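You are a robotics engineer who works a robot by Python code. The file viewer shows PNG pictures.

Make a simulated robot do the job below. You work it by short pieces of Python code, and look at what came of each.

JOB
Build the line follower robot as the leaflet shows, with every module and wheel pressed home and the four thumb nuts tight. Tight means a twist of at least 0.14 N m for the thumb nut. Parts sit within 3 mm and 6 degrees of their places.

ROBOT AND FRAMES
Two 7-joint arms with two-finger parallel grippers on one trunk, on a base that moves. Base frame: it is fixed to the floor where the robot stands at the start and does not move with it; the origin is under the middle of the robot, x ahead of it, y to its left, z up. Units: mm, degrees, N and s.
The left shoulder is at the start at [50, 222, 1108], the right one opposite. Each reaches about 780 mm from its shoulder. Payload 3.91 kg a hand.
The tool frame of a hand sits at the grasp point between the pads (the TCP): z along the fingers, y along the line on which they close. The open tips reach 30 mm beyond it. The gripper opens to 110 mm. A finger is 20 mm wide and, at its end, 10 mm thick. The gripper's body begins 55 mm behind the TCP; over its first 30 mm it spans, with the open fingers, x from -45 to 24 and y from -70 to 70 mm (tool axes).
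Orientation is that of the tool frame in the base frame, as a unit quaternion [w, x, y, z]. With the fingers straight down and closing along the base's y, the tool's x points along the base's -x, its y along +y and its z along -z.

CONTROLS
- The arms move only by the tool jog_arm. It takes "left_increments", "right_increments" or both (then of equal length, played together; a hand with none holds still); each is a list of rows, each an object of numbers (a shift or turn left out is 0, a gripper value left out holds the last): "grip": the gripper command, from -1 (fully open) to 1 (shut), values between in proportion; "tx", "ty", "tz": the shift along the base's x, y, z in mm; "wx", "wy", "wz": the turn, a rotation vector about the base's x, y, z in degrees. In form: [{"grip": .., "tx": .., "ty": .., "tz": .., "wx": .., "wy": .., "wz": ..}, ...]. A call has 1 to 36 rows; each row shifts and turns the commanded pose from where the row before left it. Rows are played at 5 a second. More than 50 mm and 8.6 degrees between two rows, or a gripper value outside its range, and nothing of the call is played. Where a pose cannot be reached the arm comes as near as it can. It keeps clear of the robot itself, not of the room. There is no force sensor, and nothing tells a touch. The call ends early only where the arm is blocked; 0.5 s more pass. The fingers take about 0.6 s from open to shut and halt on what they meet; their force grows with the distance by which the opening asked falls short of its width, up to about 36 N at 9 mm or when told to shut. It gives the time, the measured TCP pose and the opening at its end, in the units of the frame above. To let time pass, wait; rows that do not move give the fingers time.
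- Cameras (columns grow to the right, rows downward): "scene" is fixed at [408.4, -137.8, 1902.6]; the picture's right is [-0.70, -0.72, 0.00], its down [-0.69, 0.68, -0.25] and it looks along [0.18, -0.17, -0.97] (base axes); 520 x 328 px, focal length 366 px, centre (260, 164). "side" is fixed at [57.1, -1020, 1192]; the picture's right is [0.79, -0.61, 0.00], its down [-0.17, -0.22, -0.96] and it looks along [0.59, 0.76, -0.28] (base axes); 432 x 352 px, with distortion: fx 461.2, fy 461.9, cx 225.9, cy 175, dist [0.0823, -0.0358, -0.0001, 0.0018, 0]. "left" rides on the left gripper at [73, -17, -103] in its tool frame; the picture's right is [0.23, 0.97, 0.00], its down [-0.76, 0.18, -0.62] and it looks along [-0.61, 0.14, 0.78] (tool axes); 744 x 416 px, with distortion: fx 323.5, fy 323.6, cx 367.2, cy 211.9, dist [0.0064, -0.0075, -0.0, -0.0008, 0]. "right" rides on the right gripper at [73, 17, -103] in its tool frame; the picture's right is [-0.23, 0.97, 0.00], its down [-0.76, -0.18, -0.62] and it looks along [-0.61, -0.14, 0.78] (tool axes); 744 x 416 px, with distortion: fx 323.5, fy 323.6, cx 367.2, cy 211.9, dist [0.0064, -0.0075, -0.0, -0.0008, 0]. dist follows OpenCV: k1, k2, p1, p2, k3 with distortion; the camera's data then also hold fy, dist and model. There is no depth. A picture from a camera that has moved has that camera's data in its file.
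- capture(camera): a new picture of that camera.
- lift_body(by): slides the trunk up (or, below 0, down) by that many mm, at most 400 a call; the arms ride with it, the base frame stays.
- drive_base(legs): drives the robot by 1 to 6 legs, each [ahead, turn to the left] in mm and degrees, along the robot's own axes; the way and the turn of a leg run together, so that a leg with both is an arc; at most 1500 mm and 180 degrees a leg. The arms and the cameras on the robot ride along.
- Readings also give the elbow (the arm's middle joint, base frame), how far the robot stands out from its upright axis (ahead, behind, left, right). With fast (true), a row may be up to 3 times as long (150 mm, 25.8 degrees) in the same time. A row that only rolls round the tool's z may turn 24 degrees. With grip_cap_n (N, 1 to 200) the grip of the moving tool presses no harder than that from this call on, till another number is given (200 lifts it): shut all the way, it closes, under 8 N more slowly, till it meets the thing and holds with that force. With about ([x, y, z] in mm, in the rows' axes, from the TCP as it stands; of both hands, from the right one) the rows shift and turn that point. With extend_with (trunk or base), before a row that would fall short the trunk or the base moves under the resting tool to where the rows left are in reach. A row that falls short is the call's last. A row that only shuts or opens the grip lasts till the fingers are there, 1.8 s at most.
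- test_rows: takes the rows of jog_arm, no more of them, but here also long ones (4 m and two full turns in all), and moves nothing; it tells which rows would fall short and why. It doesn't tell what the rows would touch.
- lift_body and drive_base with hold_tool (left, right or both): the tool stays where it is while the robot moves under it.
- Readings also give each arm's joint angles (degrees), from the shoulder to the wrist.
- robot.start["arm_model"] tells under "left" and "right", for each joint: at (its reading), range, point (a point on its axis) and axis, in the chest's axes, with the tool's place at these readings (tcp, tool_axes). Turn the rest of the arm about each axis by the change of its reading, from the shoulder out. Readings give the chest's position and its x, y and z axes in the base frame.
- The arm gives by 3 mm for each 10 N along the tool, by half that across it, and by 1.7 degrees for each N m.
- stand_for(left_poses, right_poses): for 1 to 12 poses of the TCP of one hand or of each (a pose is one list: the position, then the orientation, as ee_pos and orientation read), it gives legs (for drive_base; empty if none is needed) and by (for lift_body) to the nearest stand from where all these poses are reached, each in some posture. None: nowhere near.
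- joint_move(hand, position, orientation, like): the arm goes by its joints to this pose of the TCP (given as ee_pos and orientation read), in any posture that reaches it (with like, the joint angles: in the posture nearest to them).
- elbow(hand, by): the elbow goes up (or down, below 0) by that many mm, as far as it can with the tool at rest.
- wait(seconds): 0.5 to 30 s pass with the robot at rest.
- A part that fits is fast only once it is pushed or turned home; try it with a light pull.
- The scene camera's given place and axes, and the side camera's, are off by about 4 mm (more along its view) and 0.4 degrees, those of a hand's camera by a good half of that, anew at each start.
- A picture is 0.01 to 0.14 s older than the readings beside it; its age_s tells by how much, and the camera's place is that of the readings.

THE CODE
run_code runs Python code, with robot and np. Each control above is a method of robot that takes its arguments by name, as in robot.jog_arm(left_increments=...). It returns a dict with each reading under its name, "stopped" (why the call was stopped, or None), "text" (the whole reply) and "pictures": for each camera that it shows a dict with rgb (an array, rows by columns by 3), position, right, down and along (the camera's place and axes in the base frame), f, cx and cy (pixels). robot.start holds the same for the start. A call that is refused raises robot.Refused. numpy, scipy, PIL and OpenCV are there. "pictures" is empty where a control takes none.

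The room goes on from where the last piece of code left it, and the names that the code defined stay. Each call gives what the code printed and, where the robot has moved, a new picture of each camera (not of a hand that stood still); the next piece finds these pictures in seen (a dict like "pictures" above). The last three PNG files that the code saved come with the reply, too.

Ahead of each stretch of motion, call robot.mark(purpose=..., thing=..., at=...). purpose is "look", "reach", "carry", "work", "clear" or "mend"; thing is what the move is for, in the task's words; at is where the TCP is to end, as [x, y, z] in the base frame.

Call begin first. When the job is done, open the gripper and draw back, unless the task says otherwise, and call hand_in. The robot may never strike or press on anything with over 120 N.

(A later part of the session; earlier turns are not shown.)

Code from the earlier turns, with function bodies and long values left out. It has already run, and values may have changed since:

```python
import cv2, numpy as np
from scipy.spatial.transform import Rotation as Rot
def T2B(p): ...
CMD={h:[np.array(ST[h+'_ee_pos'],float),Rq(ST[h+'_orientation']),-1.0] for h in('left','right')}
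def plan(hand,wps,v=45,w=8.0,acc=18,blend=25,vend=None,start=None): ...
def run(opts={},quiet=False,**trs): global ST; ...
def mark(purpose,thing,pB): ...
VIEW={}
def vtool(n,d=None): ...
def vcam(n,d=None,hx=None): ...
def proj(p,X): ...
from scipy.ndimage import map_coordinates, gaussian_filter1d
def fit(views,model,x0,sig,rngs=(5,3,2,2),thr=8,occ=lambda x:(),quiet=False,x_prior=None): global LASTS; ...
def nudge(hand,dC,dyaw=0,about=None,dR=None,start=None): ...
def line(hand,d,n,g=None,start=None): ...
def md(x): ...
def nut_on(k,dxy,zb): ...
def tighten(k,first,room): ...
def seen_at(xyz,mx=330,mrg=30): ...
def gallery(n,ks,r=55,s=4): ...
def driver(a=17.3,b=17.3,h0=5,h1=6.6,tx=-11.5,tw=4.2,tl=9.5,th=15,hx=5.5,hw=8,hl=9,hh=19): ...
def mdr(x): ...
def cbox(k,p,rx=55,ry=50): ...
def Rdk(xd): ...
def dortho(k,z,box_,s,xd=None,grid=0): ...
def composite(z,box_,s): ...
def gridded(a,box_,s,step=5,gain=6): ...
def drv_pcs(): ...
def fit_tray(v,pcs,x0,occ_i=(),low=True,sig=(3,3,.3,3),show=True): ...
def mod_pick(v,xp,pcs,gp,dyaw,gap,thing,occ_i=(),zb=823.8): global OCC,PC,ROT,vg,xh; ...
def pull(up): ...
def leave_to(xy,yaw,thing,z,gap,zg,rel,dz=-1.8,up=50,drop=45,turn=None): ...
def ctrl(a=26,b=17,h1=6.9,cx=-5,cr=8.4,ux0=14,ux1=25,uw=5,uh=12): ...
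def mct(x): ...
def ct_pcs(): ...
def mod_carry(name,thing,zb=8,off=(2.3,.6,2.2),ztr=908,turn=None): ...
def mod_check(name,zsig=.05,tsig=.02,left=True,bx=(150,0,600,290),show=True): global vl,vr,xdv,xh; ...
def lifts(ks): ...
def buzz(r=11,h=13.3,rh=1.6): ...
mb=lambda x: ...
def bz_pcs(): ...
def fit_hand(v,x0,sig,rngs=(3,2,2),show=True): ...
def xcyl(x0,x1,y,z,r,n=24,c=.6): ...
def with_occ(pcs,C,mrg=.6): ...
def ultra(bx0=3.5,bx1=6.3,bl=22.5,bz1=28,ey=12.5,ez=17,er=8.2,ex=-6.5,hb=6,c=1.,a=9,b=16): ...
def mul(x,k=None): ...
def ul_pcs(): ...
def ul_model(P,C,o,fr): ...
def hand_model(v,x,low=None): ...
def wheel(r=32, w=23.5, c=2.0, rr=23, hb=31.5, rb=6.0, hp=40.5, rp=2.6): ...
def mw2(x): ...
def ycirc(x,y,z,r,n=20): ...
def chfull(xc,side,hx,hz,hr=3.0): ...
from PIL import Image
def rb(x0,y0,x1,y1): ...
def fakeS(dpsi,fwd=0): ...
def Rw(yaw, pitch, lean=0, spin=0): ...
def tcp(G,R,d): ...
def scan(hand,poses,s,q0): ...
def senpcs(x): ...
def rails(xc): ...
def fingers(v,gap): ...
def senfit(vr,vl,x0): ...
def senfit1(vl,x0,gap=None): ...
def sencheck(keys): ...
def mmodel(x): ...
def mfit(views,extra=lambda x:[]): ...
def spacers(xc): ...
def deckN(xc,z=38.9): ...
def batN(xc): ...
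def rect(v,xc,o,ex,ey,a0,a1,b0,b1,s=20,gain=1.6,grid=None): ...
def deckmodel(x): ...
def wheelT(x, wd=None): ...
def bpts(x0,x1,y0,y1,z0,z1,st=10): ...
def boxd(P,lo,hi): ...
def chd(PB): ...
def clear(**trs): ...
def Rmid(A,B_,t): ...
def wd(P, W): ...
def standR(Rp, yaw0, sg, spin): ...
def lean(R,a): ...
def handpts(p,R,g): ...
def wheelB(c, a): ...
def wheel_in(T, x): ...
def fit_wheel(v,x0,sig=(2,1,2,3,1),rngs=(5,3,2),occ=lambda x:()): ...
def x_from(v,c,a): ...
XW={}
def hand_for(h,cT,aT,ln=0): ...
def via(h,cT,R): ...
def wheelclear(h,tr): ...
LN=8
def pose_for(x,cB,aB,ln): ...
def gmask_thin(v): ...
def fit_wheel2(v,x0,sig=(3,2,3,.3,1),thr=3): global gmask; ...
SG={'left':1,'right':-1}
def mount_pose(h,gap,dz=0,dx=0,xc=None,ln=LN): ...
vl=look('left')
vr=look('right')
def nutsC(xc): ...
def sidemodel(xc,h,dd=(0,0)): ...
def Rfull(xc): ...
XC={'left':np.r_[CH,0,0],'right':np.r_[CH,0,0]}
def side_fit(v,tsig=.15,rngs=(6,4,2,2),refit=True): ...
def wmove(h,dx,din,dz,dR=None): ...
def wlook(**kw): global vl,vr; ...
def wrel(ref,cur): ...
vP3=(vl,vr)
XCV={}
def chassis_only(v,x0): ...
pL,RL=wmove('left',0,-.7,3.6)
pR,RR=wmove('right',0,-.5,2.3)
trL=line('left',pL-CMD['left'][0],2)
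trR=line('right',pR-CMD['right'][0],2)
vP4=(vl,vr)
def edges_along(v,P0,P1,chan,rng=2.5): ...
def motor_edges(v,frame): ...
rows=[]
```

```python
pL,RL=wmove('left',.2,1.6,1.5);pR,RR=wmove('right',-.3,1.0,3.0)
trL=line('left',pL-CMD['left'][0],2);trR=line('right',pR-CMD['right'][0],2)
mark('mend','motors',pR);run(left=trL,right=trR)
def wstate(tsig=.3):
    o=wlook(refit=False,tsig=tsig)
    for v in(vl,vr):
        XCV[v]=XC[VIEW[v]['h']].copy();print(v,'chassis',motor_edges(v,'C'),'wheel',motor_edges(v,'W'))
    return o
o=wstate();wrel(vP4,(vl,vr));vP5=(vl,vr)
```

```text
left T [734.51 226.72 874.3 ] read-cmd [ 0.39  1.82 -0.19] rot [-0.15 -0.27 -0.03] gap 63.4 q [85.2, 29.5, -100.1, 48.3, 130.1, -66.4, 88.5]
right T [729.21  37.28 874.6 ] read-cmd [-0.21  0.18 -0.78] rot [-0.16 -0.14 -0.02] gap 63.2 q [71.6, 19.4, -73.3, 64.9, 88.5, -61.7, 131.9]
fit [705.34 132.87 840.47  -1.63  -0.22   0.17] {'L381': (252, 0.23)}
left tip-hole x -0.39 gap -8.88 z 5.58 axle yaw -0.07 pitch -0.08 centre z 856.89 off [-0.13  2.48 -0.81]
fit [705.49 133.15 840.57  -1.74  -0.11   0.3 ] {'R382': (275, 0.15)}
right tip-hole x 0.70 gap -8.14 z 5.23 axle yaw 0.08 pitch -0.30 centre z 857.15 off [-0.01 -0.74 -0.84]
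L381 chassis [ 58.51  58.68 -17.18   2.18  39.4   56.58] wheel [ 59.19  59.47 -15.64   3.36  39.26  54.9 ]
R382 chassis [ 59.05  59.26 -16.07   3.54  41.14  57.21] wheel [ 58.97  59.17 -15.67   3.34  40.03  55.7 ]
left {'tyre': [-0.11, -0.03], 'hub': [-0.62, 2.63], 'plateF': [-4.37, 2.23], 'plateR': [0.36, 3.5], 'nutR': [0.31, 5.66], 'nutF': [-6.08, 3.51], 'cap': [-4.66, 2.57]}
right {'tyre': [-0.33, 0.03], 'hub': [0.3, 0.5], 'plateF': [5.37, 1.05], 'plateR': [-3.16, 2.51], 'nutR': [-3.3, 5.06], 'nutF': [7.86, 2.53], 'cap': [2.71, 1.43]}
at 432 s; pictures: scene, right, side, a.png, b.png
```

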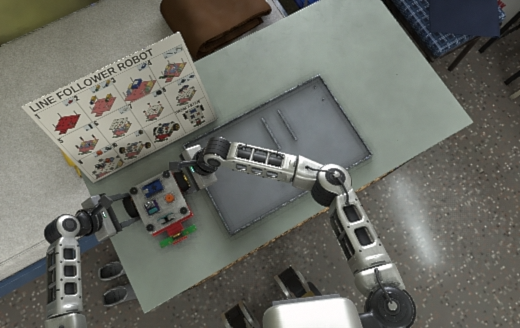

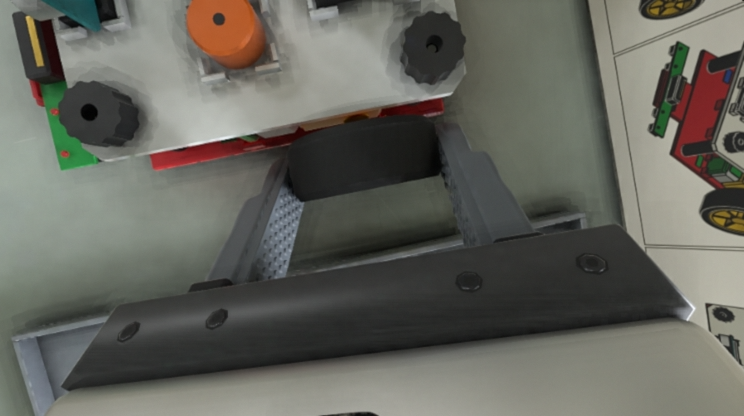

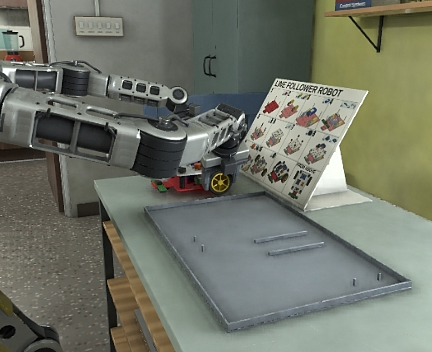

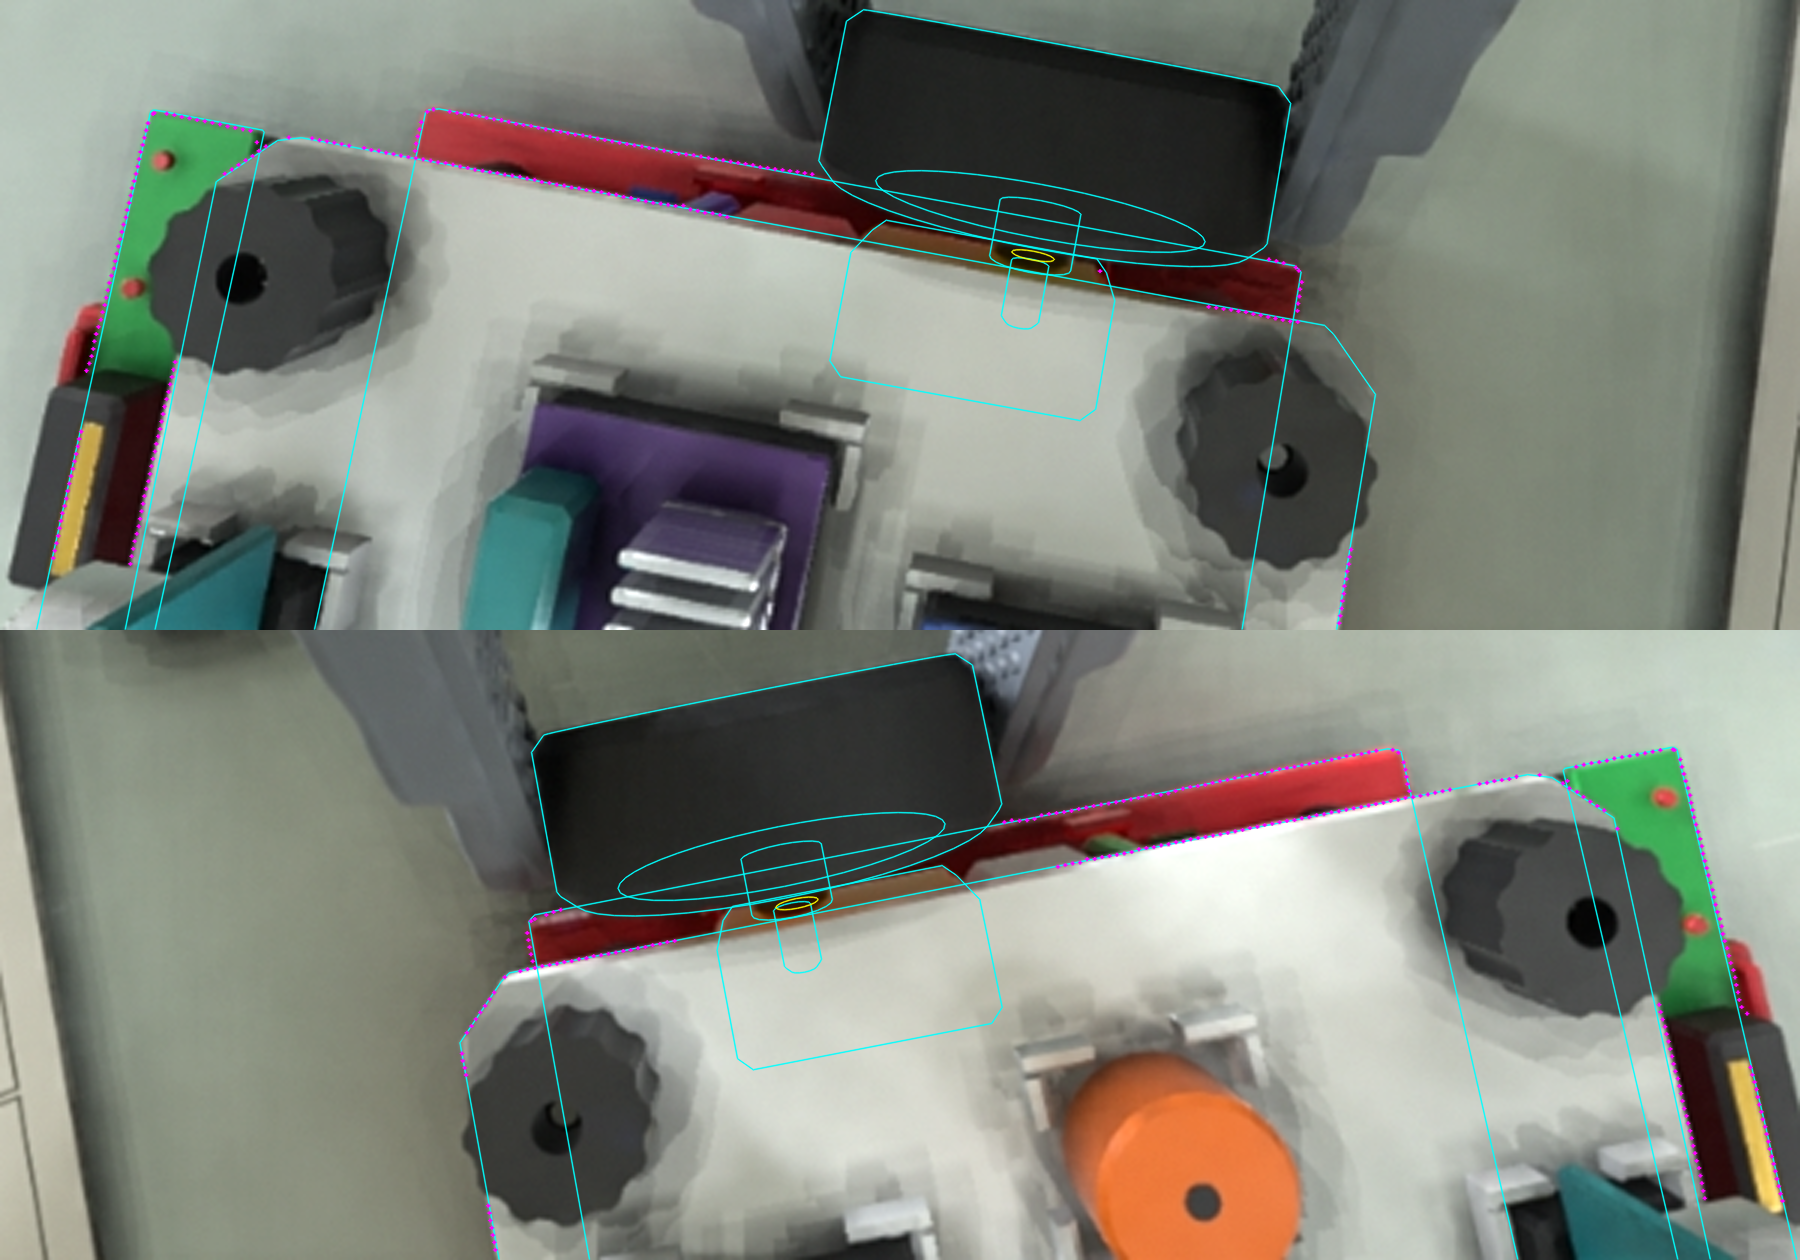

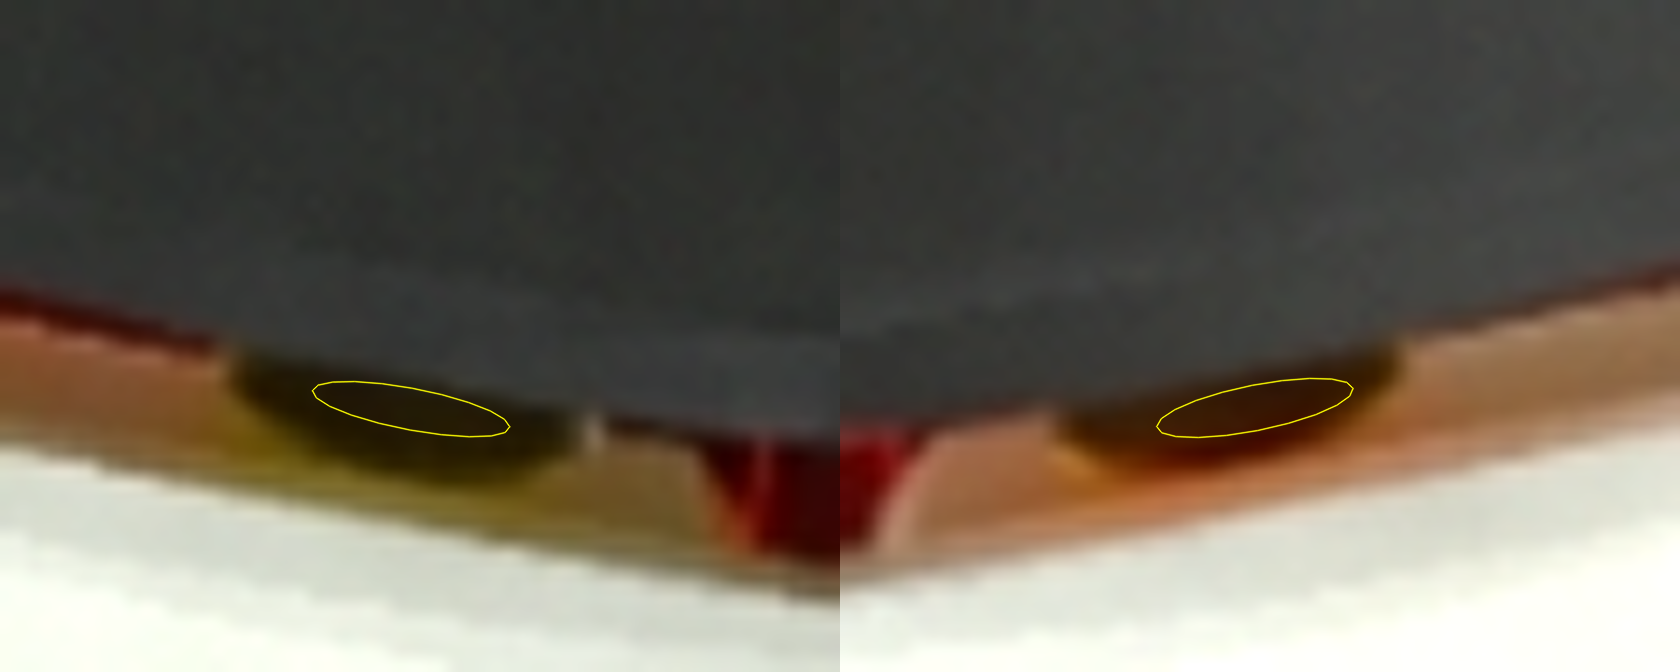

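```python
pL,RL=wmove('left',.35,-.3,-5.2);pR,RR=wmove('right',-.5,.5,-5.3)
trL=line('left',pL-CMD['left'][0],3);trR=line('right',pR-CMD['right'][0],3)
mark('mend','motors',pR);run(left=trL,right=trR)
o=wstate();wrel(vP3,(vl,vr));vP6=(vl,vr)
```

```text
left T [734.7  227.19 870.5 ] read-cmd [0.22 1.99 1.21] rot [-0.17 -0.3  -0.11] gap 63.4 q [84.6, 29.3, -99.8, 47.6, 130.2, -66.4, 87.9]
right T [726.97  36.38 870.3 ] read-cmd [-1.97 -1.23  0.22] rot [ 0.02 -0.15  0.07] gap 63.2 q [71.1, 19.3, -73.4, 65.0, 88.3, -61.2, 131.8]
fit [705.14 133.18 840.27  -1.67  -0.13   0.14] {'L383': (271, 0.28)}
left tip-hole x -0.07 gap -8.53 z 2.05 axle yaw -0.07 pitch 0.16 centre z 853.18 off [-0.32  2.83  0.63]
fit [704.34 132.51 841.01  -1.75  -0.02   0.35] {'R384': (296, 0.18)}
right tip-hole x -0.31 gap -8.92 z 1.19 axle yaw 0.10 pitch -0.20 centre z 853.35 off [-1.68 -1.19  0.6 ]
L383 chassis [ 59.49  59.73 -16.03   3.19  39.35  55.38] wheel [ 59.16  59.45 -15.71   3.4   39.23  54.94]
R384 chassis [ 59.14  59.27 -16.14   3.    39.45  55.59] wheel [ 58.94  59.17 -15.82   3.35  39.64  55.46]
left {'tyre': [-0.03, -0.02], 'hub': [1.47, 0.08], 'plateF': [-2.14, -0.69], 'plateR': [0.68, -0.68], 'nutR': [1.02, -0.55], 'nutF': [-1.79, -0.04], 'cap': [0.31, -0.28]}
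right {'tyre': [-0.09, 0.02], 'hub': [0.11, 0.38], 'plateF': [1.19, 1.26], 'plateR': [1.41, 1.69], 'nutR': [1.24, 2.09], 'nutF': [1.02, 1.4], 'cap': [2.21, 1.2]}
at 433 s; pictures: scene, right, left, side, a.png, b.png
```

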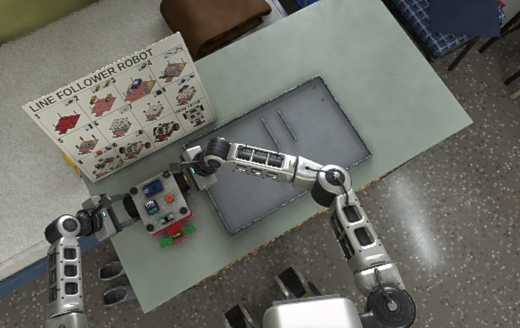

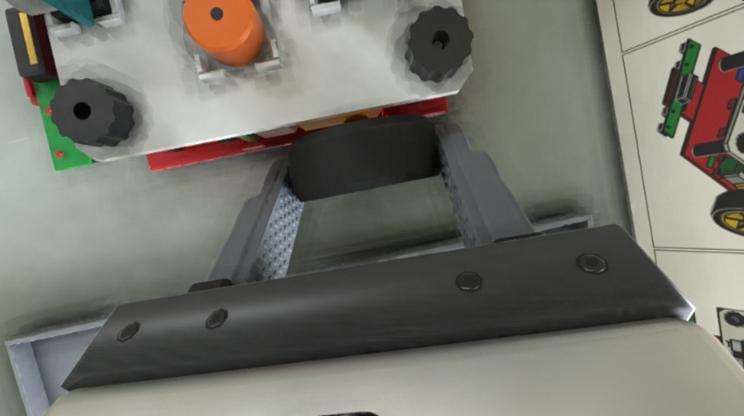

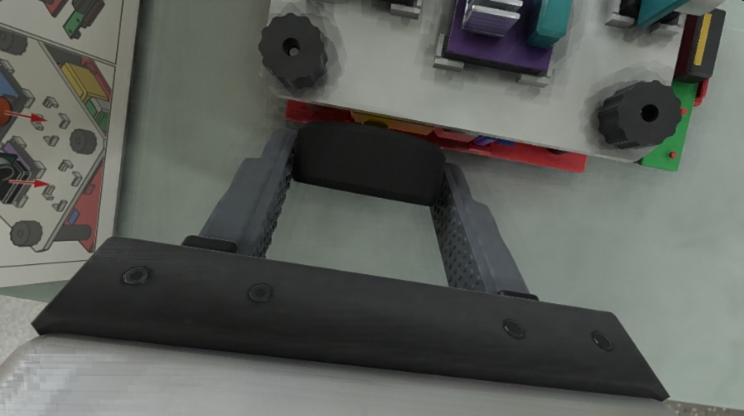

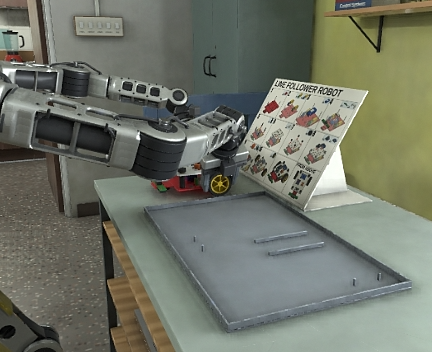

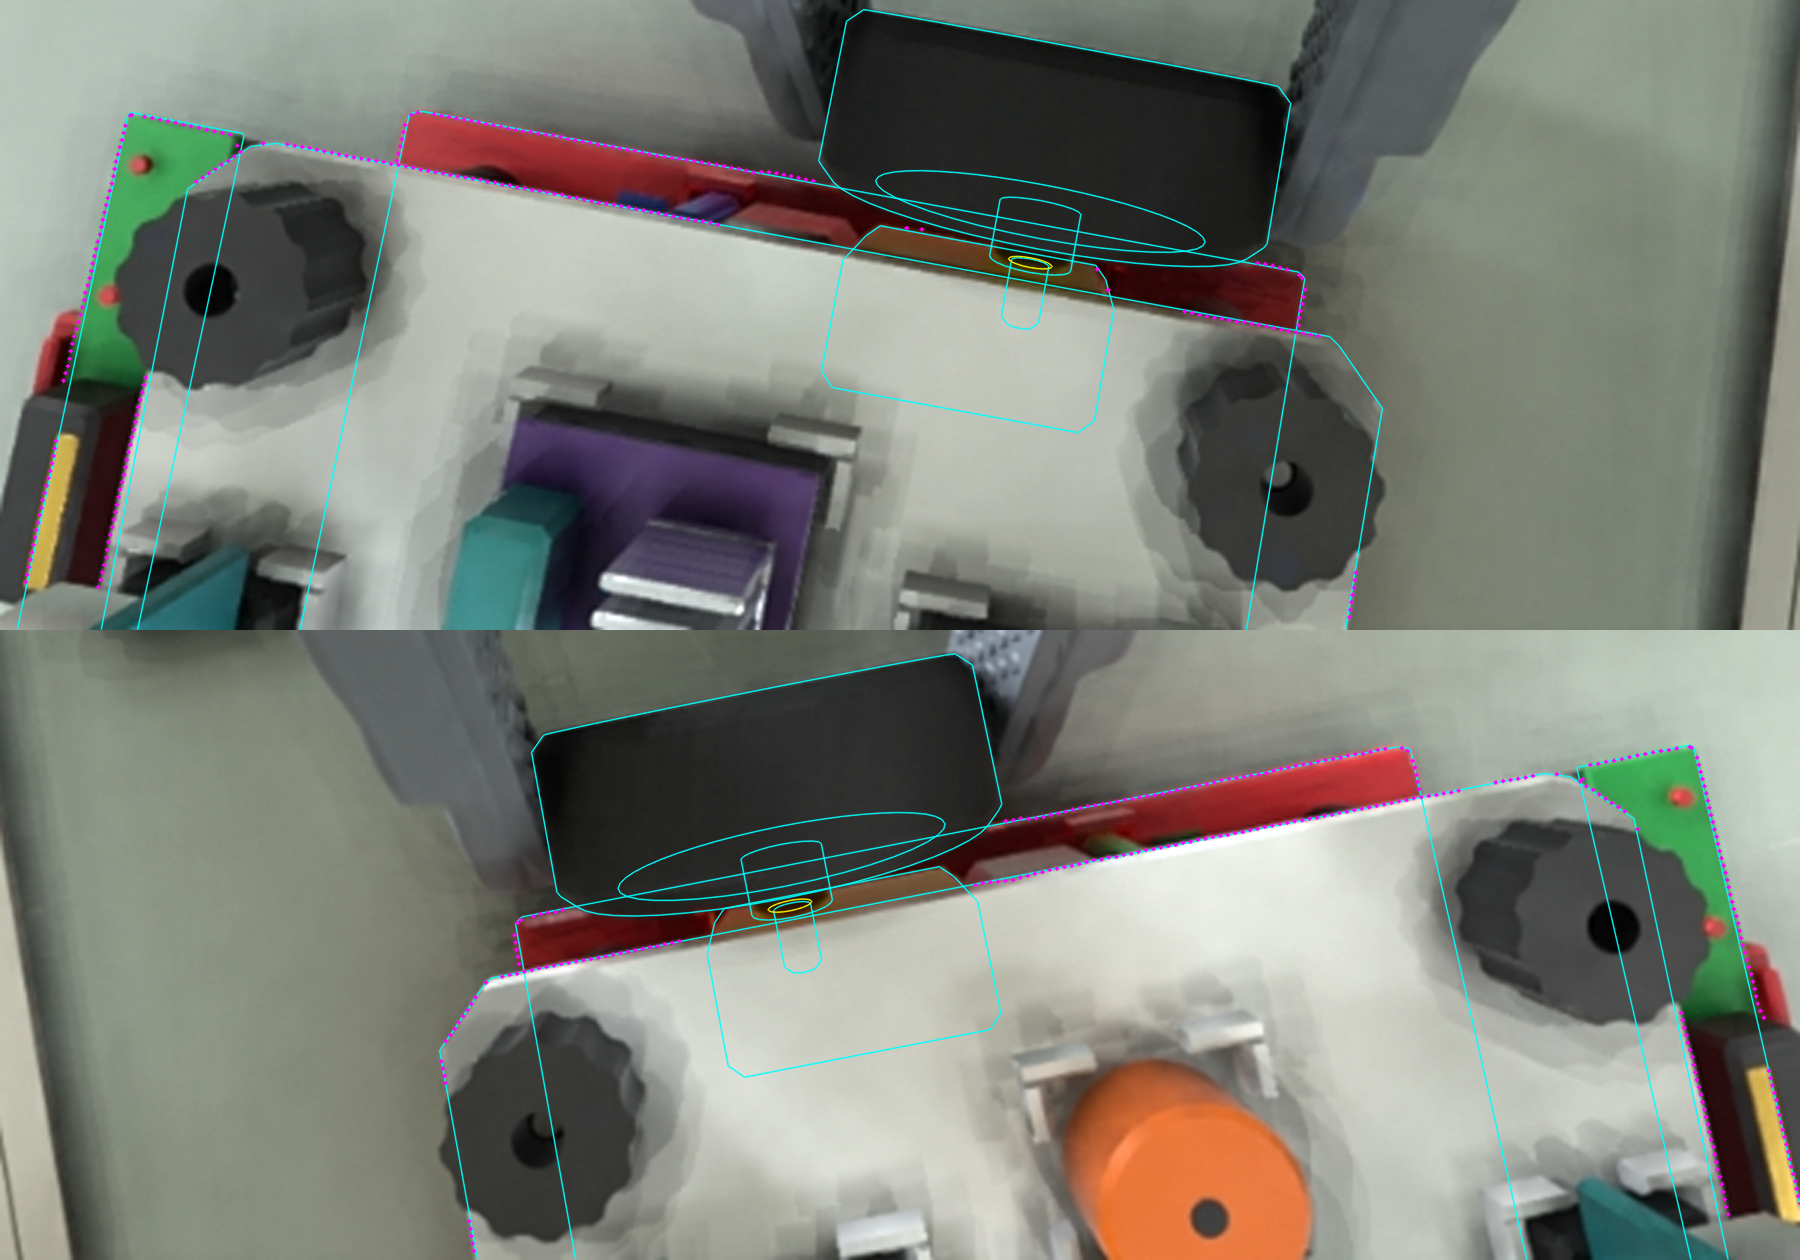

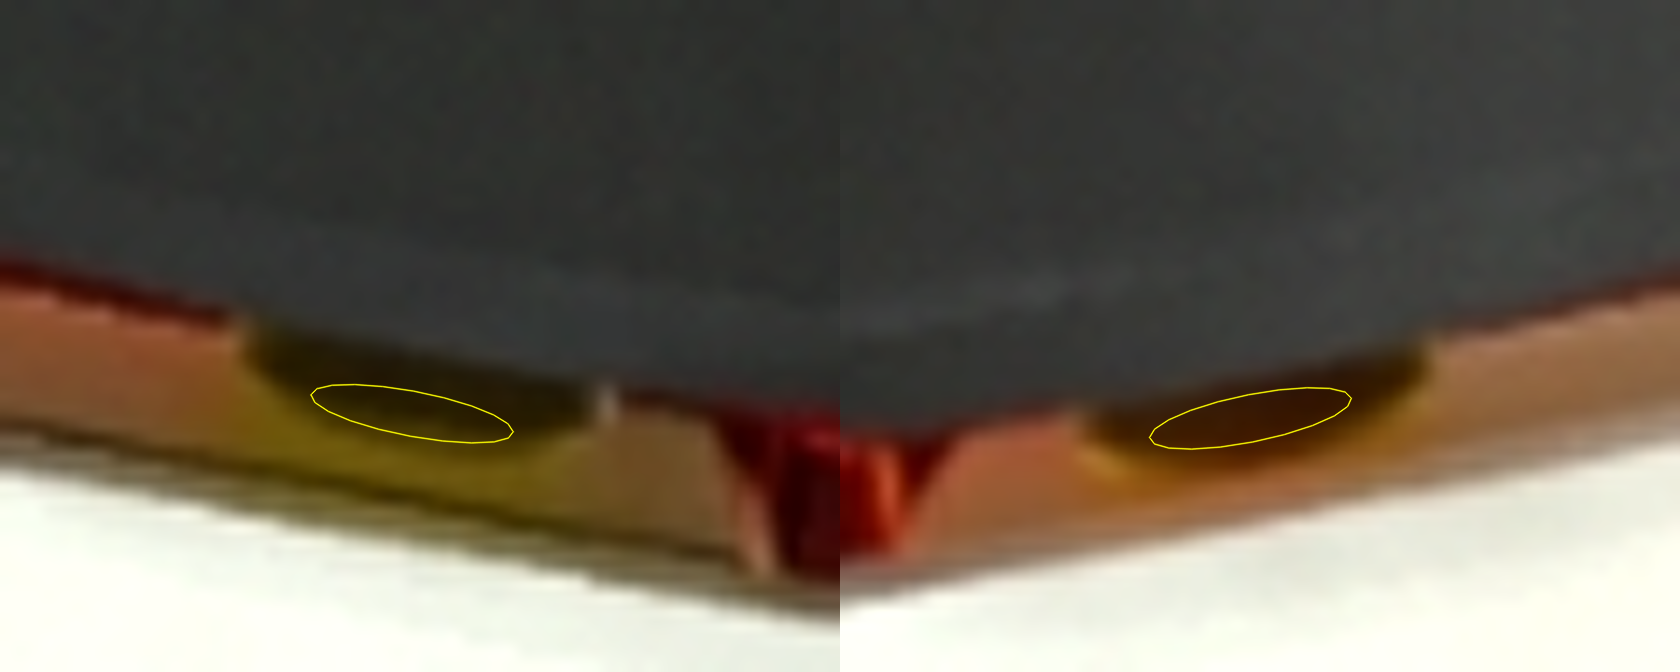

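```python
NEUT={h:[CMD[h][0].copy(),CMD[h][1].copy()] for h in CMD}
def mpress(h,F,drop,dx=0,din=0):
    """command that would put F (N) on the motor's middle, with the motor `drop` lower; relative to NEUT"""
    sg=SG[h];p,R=NEUT[h]
    return nudge(h,(dx+.014*F,-sg*(din+.07*F),-(drop+.253*F)),dR=[sg*1.7*.045*F,-1.7*.016*F,0],start=(p,R,1.))
pL,RL=mpress('left',10.5,1.25,dx=.1);pR,RR=mpress('right',10.5,.95,dx=.4,din=-.1)
trL=plan('left',[(pL,RL,1.)],v=1.6,w=.5,acc=3);trR=plan('right',[(pR,RR,1.)],v=1.6,w=.5,acc=3);print(len(trL),len(trR))
mark('mend','motors',pR);run(left=trL+trL[-1:],right=trR+trR[-1:])
o=wstate();wrel(vP3,(vl,vr));vP7=(vl,vr)
```

```text
3 3
left T [735.26 226.61 870.4 ] read-cmd [0.56 2.15 5.02] rot [-0.53 -0.02 -0.06] gap 63.4 q [84.6, 28.9, -99.9, 47.2, 129.8, -66.4, 88.1]
right T [727.47  36.82 869.3 ] read-cmd [-2.03 -1.41  2.83] rot [ 0.54 -0.25  0.03] gap 63.2 q [71.0, 19.2, -73.5, 65.0, 87.8, -61.0, 132.0]
fit [704.81 133.17 840.32  -1.69  -0.04   0.17] {'L385': (269, 0.29)}
left tip-hole x 0.12 gap -9.06 z 1.02 axle yaw -0.03 pitch -0.28 centre z 852.55 off [-0.69  2.84  4.05]
fit [705.68 132.59 840.47  -1.73  -0.1    0.38] {'R386': (301, 0.16)}
right tip-hole x -0.37 gap -9.14 z 0.34 axle yaw -0.02 pitch -0.40 centre z 852.15 off [-1.12 -1.38  3.07]
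L385 chassis [ 59.23  59.45 -15.58   3.46  39.74  55.33] wheel [ 59.17  59.44 -15.72   3.31  39.52  55.24]
R386 chassis [ 59.1   59.25 -15.92   3.07  40.76  56.68] wheel [ 58.96  59.17 -15.85   3.3   41.02  56.88]
left {'tyre': [-0.04, -0.0], 'hub': [-0.49, 0.45], 'plateF': [-0.01, 1.17], 'plateR': [0.4, 0.25], 'nutR': [0.19, 0.51], 'nutF': [0.79, 1.88], 'cap': [-1.42, 0.82]}
right {'tyre': [0.06, -0.02], 'hub': [0.28, 0.6], 'plateF': [-0.66, 2.05], 'plateR': [1.47, 1.97], 'nutR': [2.68, 1.87], 'nutF': [-1.71, 1.67], 'cap': [2.58, 1.5]}
at 434 s; pictures: scene, side, a.png, b.png
```

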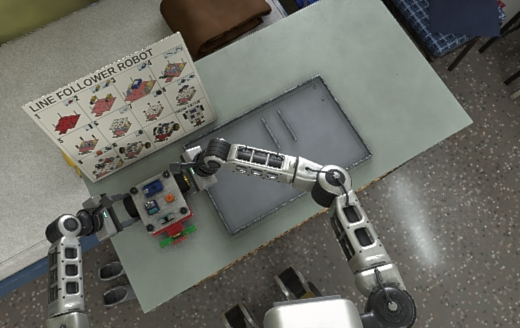

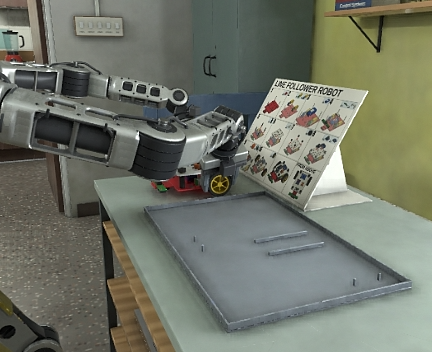

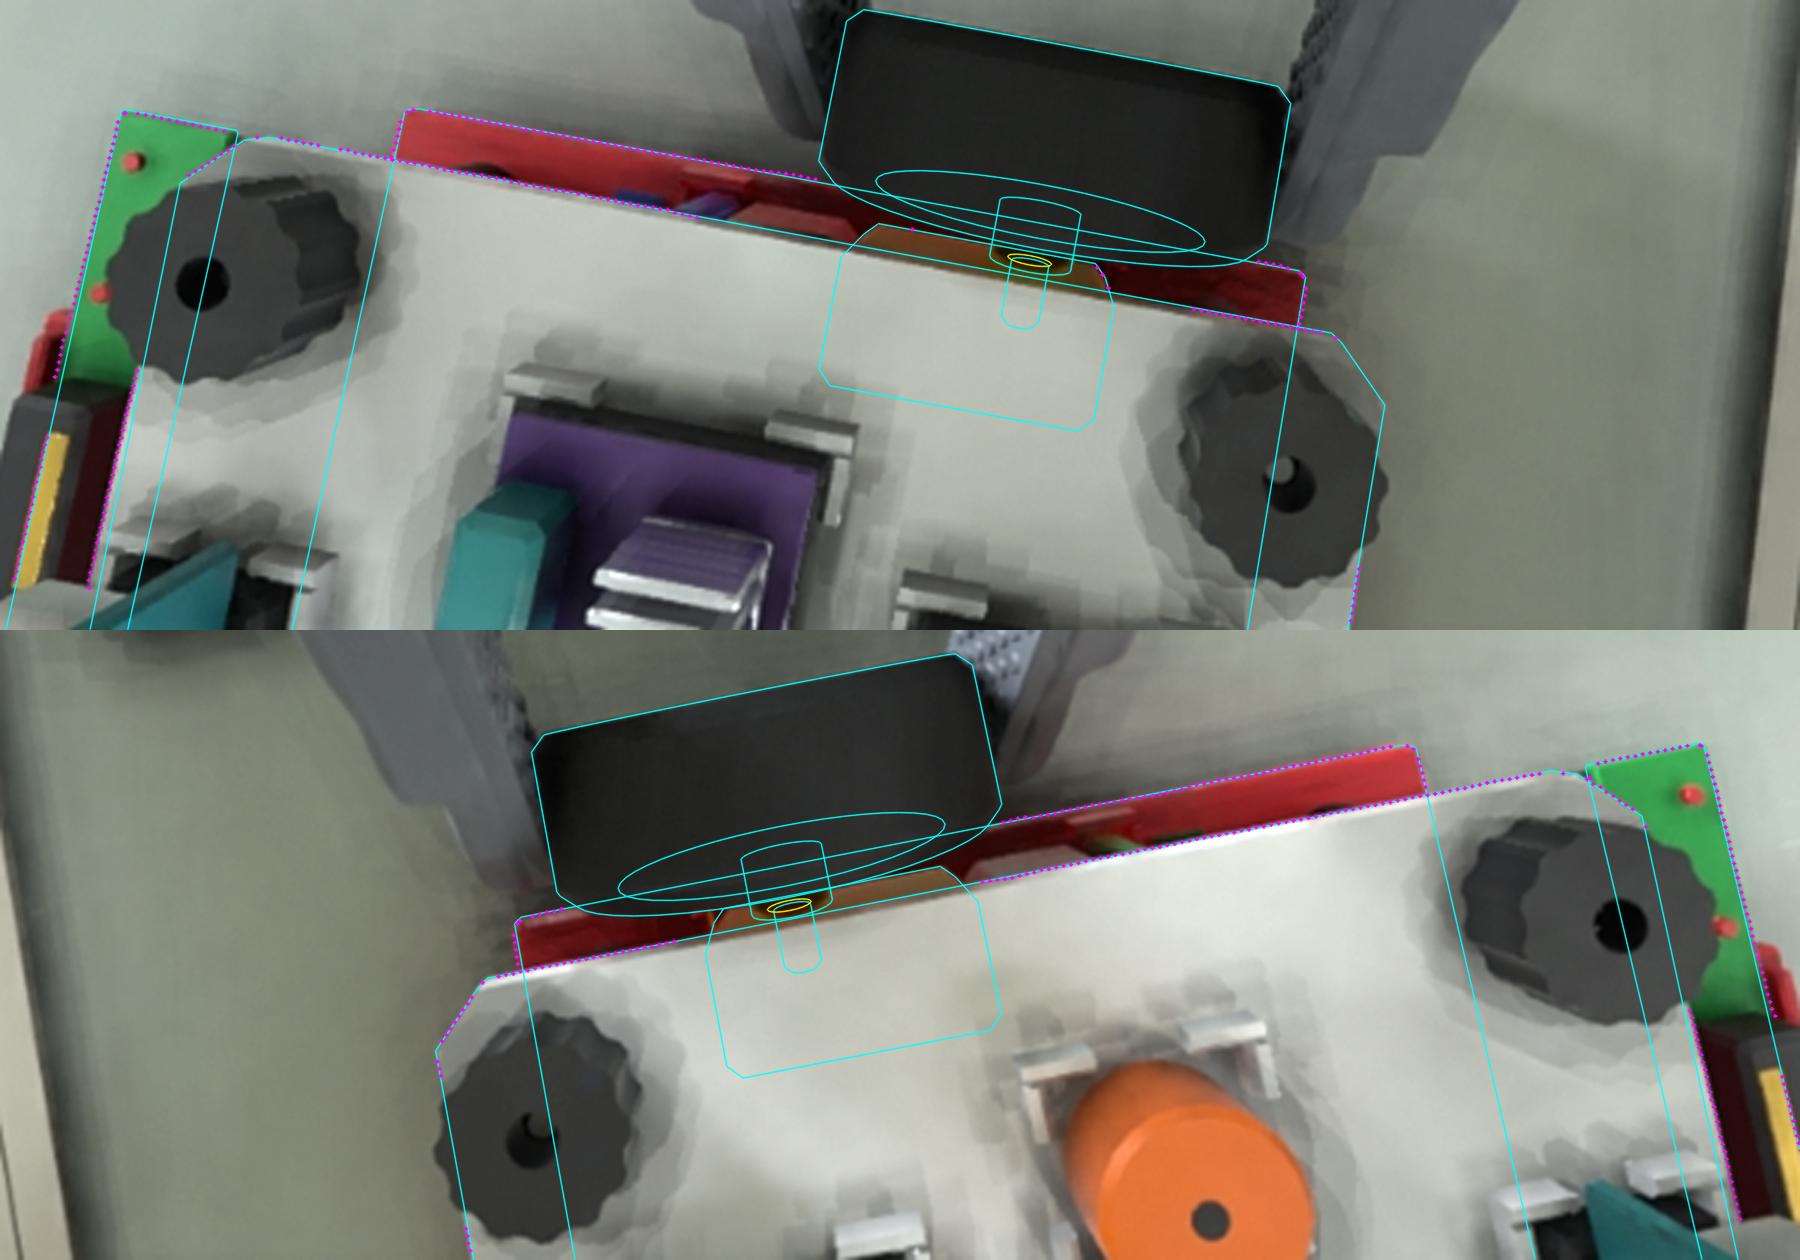

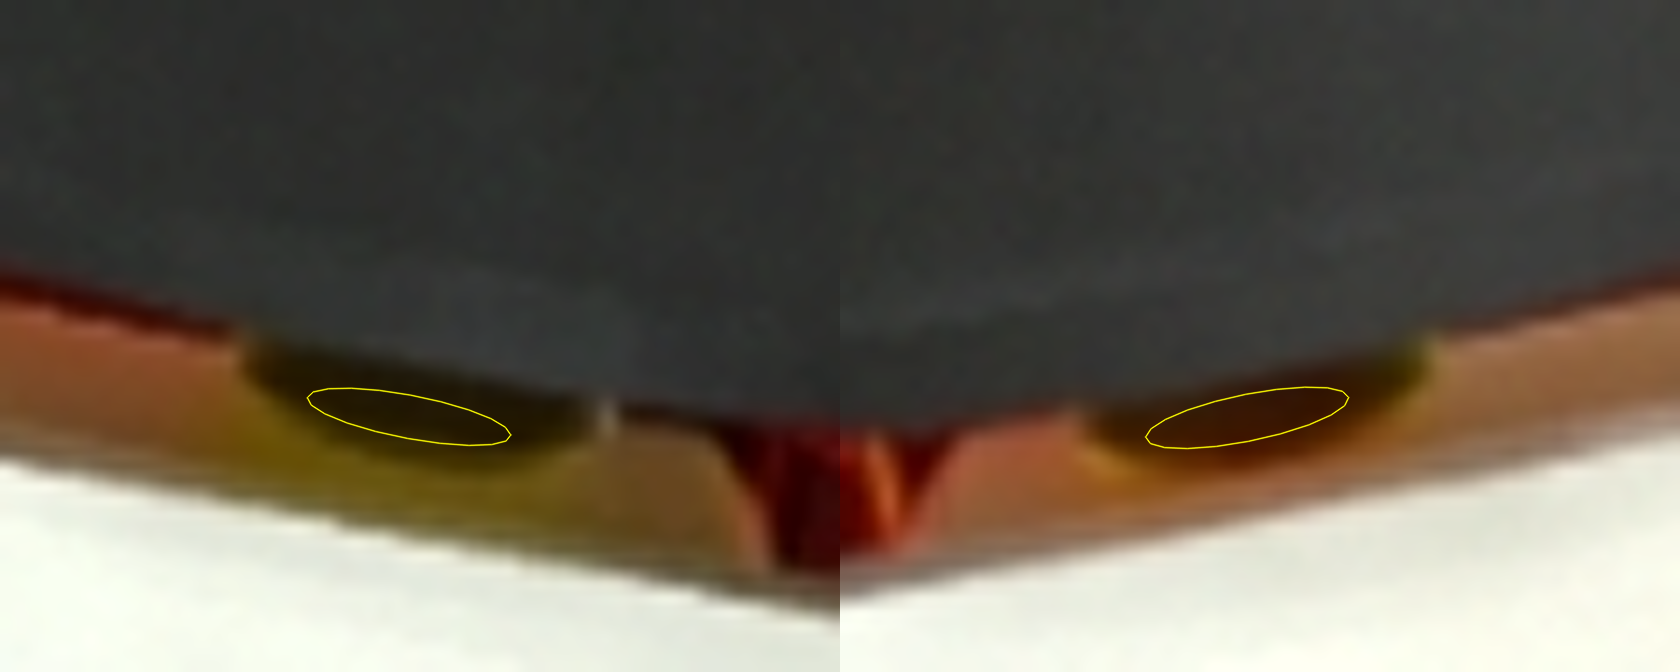

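```python
def nat(h,dx,din,dz,roll=0,pit=0):
    sg=SG[h];p,R=NEUT[h];return nudge(h,(dx,-sg*din,dz),dR=[sg*roll,pit,0],start=(p,R,1.))
pL,RL=nat('left',.1,.6,1.6,.35,0);pR,RR=nat('right',.4,.2,1.7,.25,-.25)
trL=plan('left',[(pL,RL,1.)],v=1.9,w=.5,acc=3);trR=plan('right',[(pR,RR,1.)],v=1.9,w=.5,acc=3);print(len(trL),len(trR))
mark('work','motors',pR);run(left=trL,right=trR)
o=wstate();wrel(vP7,(vl,vr));vP8=(vl,vr)
```

```text
3 3
left T [734.15 226.53 870.9 ] read-cmd [-0.41  1.93  0.01] rot [-0.08 -0.32 -0.06] gap 63.4 q [84.9, 29.3, -99.9, 48.3, 129.5, -66.2, 88.7]
right T [727.75  38.13 869.5 ] read-cmd [-1.59  0.34 -2.28] rot [-0.19 -0.09 -0.1 ] gap 63.2 q [71.2, 19.3, -73.5, 65.4, 87.6, -61.3, 132.4]
fit [704.51 133.14 840.52  -1.67  -0.11   0.17] {'L387': (262, 0.26)}
left tip-hole x 0.03 gap -9.08 z 2.31 axle yaw -0.06 pitch -0.46 centre z 854.03 off [-0.96  2.65  0.05]
fit [704.65 133.09 839.8   -1.79  -0.11   0.41] {'R388': (291, 0.15)}
right tip-hole x -0.34 gap -9.11 z 1.52 axle yaw 0.07 pitch -0.57 centre z 852.75 off [-1.94 -0.44 -1.58]
L387 chassis [ 58.99  59.24 -16.     3.12  39.96  55.97] wheel [ 59.18  59.47 -15.69   3.26  39.72  55.41]
R388 chassis [ 58.95  59.05 -16.3    2.95  39.49  55.79] wheel [ 58.97  59.16 -15.91   3.33  39.62  55.53]
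left {'tyre': [-0.16, -0.05], 'hub': [-0.53, 0.53], 'plateF': [-2.87, 0.34], 'plateR': [0.45, 0.45], 'nutR': [0.61, 1.85], 'nutF': [-3.43, 1.27], 'cap': [-1.44, 0.64]}
right {'tyre': [-0.26, 0.03], 'hub': [0.3, 0.34], 'plateF': [2.51, 0.16], 'plateR': [-0.04, 0.85], 'nutR': [-1.01, 2.06], 'nutF': [2.91, 0.78], 'cap': [1.26, 0.41]}
at 435 s; pictures: scene, side, a.png, b.png
```

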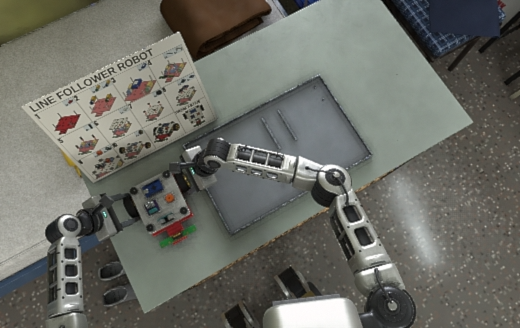

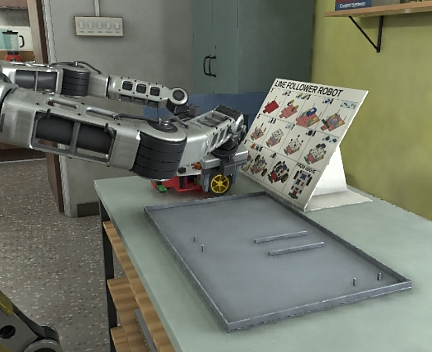

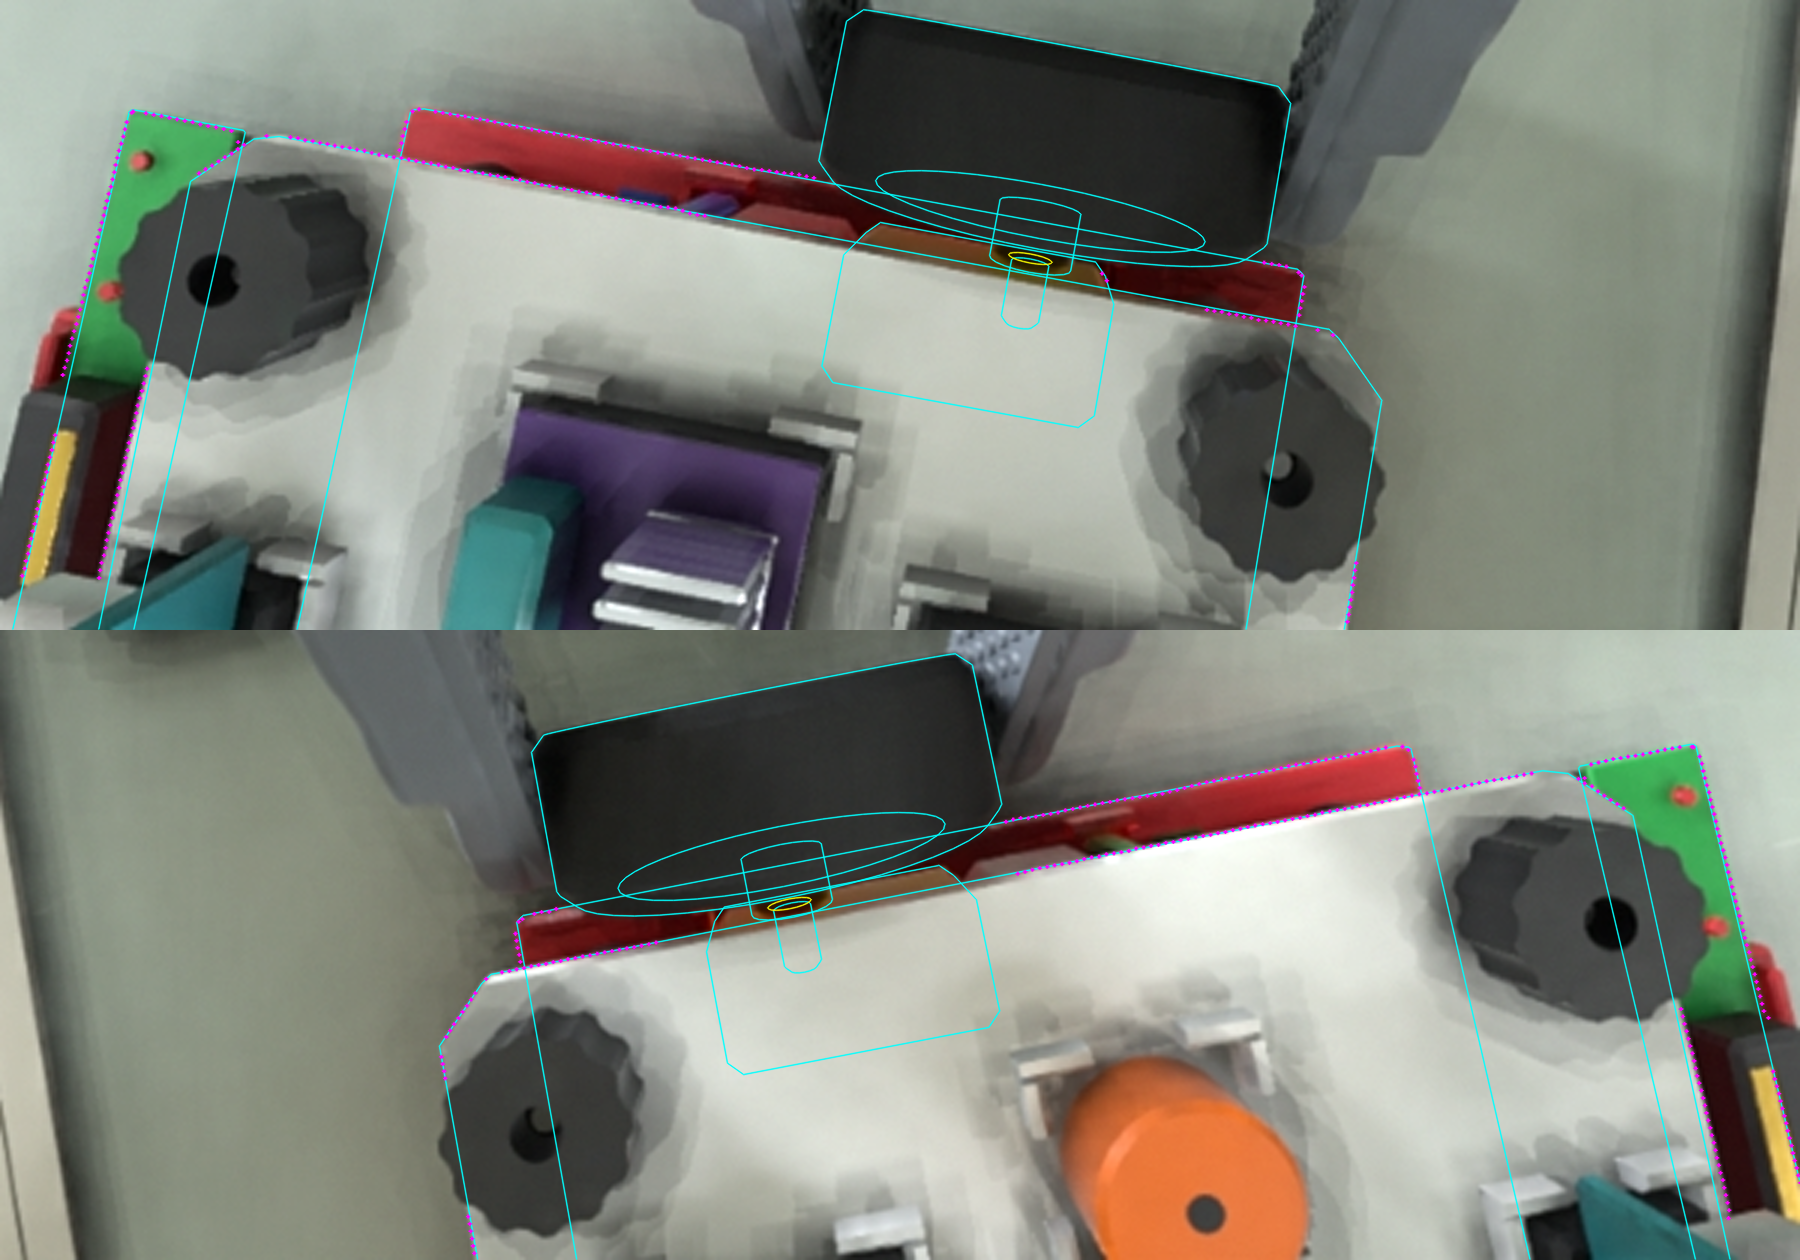

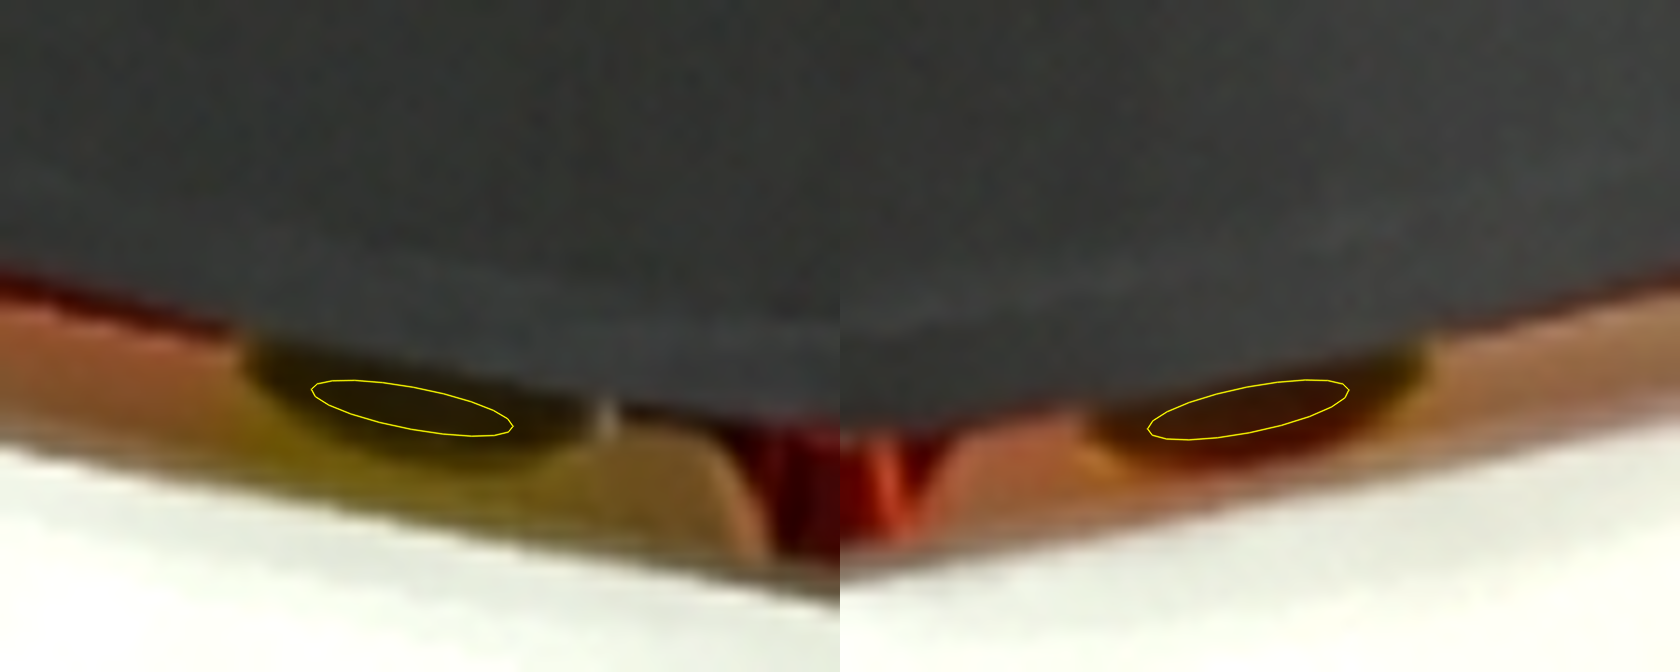

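```python
TR={}
for h,dx,din,drop in(('left',.1,.3,1.25),('right',.5,.1,.95)):
    up=nat(h,dx,din,3.8,.3,0);F=17.5
    dn=nat(h,dx,din,-drop-.2,.5,0)
    pr=nat(h,dx+.014*F,din+.07*F,-(drop+.253*F),1.9,-.45)
    TR[h]=[(*up,1.),(*up,1.)]+plan(h,[(*dn,1.)],v=2.7,acc=4,start=(*up,1.))+plan(h,[(*pr,1.)],v=1.7,w=.55,acc=3,start=(*dn,1.))+[(*pr,1.)]
print({h:len(t) for h,t in TR.items()})
mark('mend','motors',TR['right'][-1][0]);run(**TR)
o=wstate();wrel(vP7,(vl,vr));vP9=(vl,vr)
```

```text
{'left': 8, 'right': 8}
left T [734.17 226.43 869.8 ] read-cmd [-0.6   2.76  6.19] rot [-1.18 -0.04 -0.04] gap 63.4 q [84.6, 28.9, -99.7, 47.5, 129.1, -66.3, 88.5]
right T [727.96  38.5  869.  ] read-cmd [-1.75 -0.41  4.3 ] rot [ 1.09  0.18 -0.07] gap 63.2 q [71.3, 18.6, -73.5, 64.2, 87.5, -61.8, 132.1]
fit [704.57 132.64 840.66  -1.82  -0.01   0.09] {'L389': (272, 0.27)}
left tip-hole x 0.35 gap -9.12 z 1.04 axle yaw 0.12 pitch -0.72 centre z 853.21 off [-0.78  2.82  6.59]
fit [704.96 133.86 839.7   -1.81   0.09   0.33] {'R390': (294, 0.16)}
right tip-hole x -0.19 gap -9.30 z 0.11 axle yaw 0.03 pitch -1.15 centre z 851.31 off [-1.9  -0.54  4.16]
L389 chassis [ 59.16  59.39 -15.33   3.77  39.93  55.26] wheel [ 59.16  59.45 -15.75   3.37  39.41  55.15]
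R390 chassis [ 59.1   59.22 -15.93   3.27  40.82  56.75] wheel [ 58.97  59.16 -16.     3.31  40.95  56.95]
left {'tyre': [0.01, 0.01], 'hub': [-0.55, 0.57], 'plateF': [0.01, 1.19], 'plateR': [0.73, 0.55], 'nutR': [0.42, 1.08], 'nutF': [0.99, 1.42], 'cap': [-1.39, 0.8]}
right {'tyre': [-0.51, 0.11], 'hub': [-0.08, 0.66], 'plateF': [0.7, 1.13], 'plateR': [0.64, 0.98], 'nutR': [-0.24, 1.68], 'nutF': [-0.11, 1.95], 'cap': [1.85, 0.87]}
at 436 s; pictures: scene, side, a.png, b.png
```

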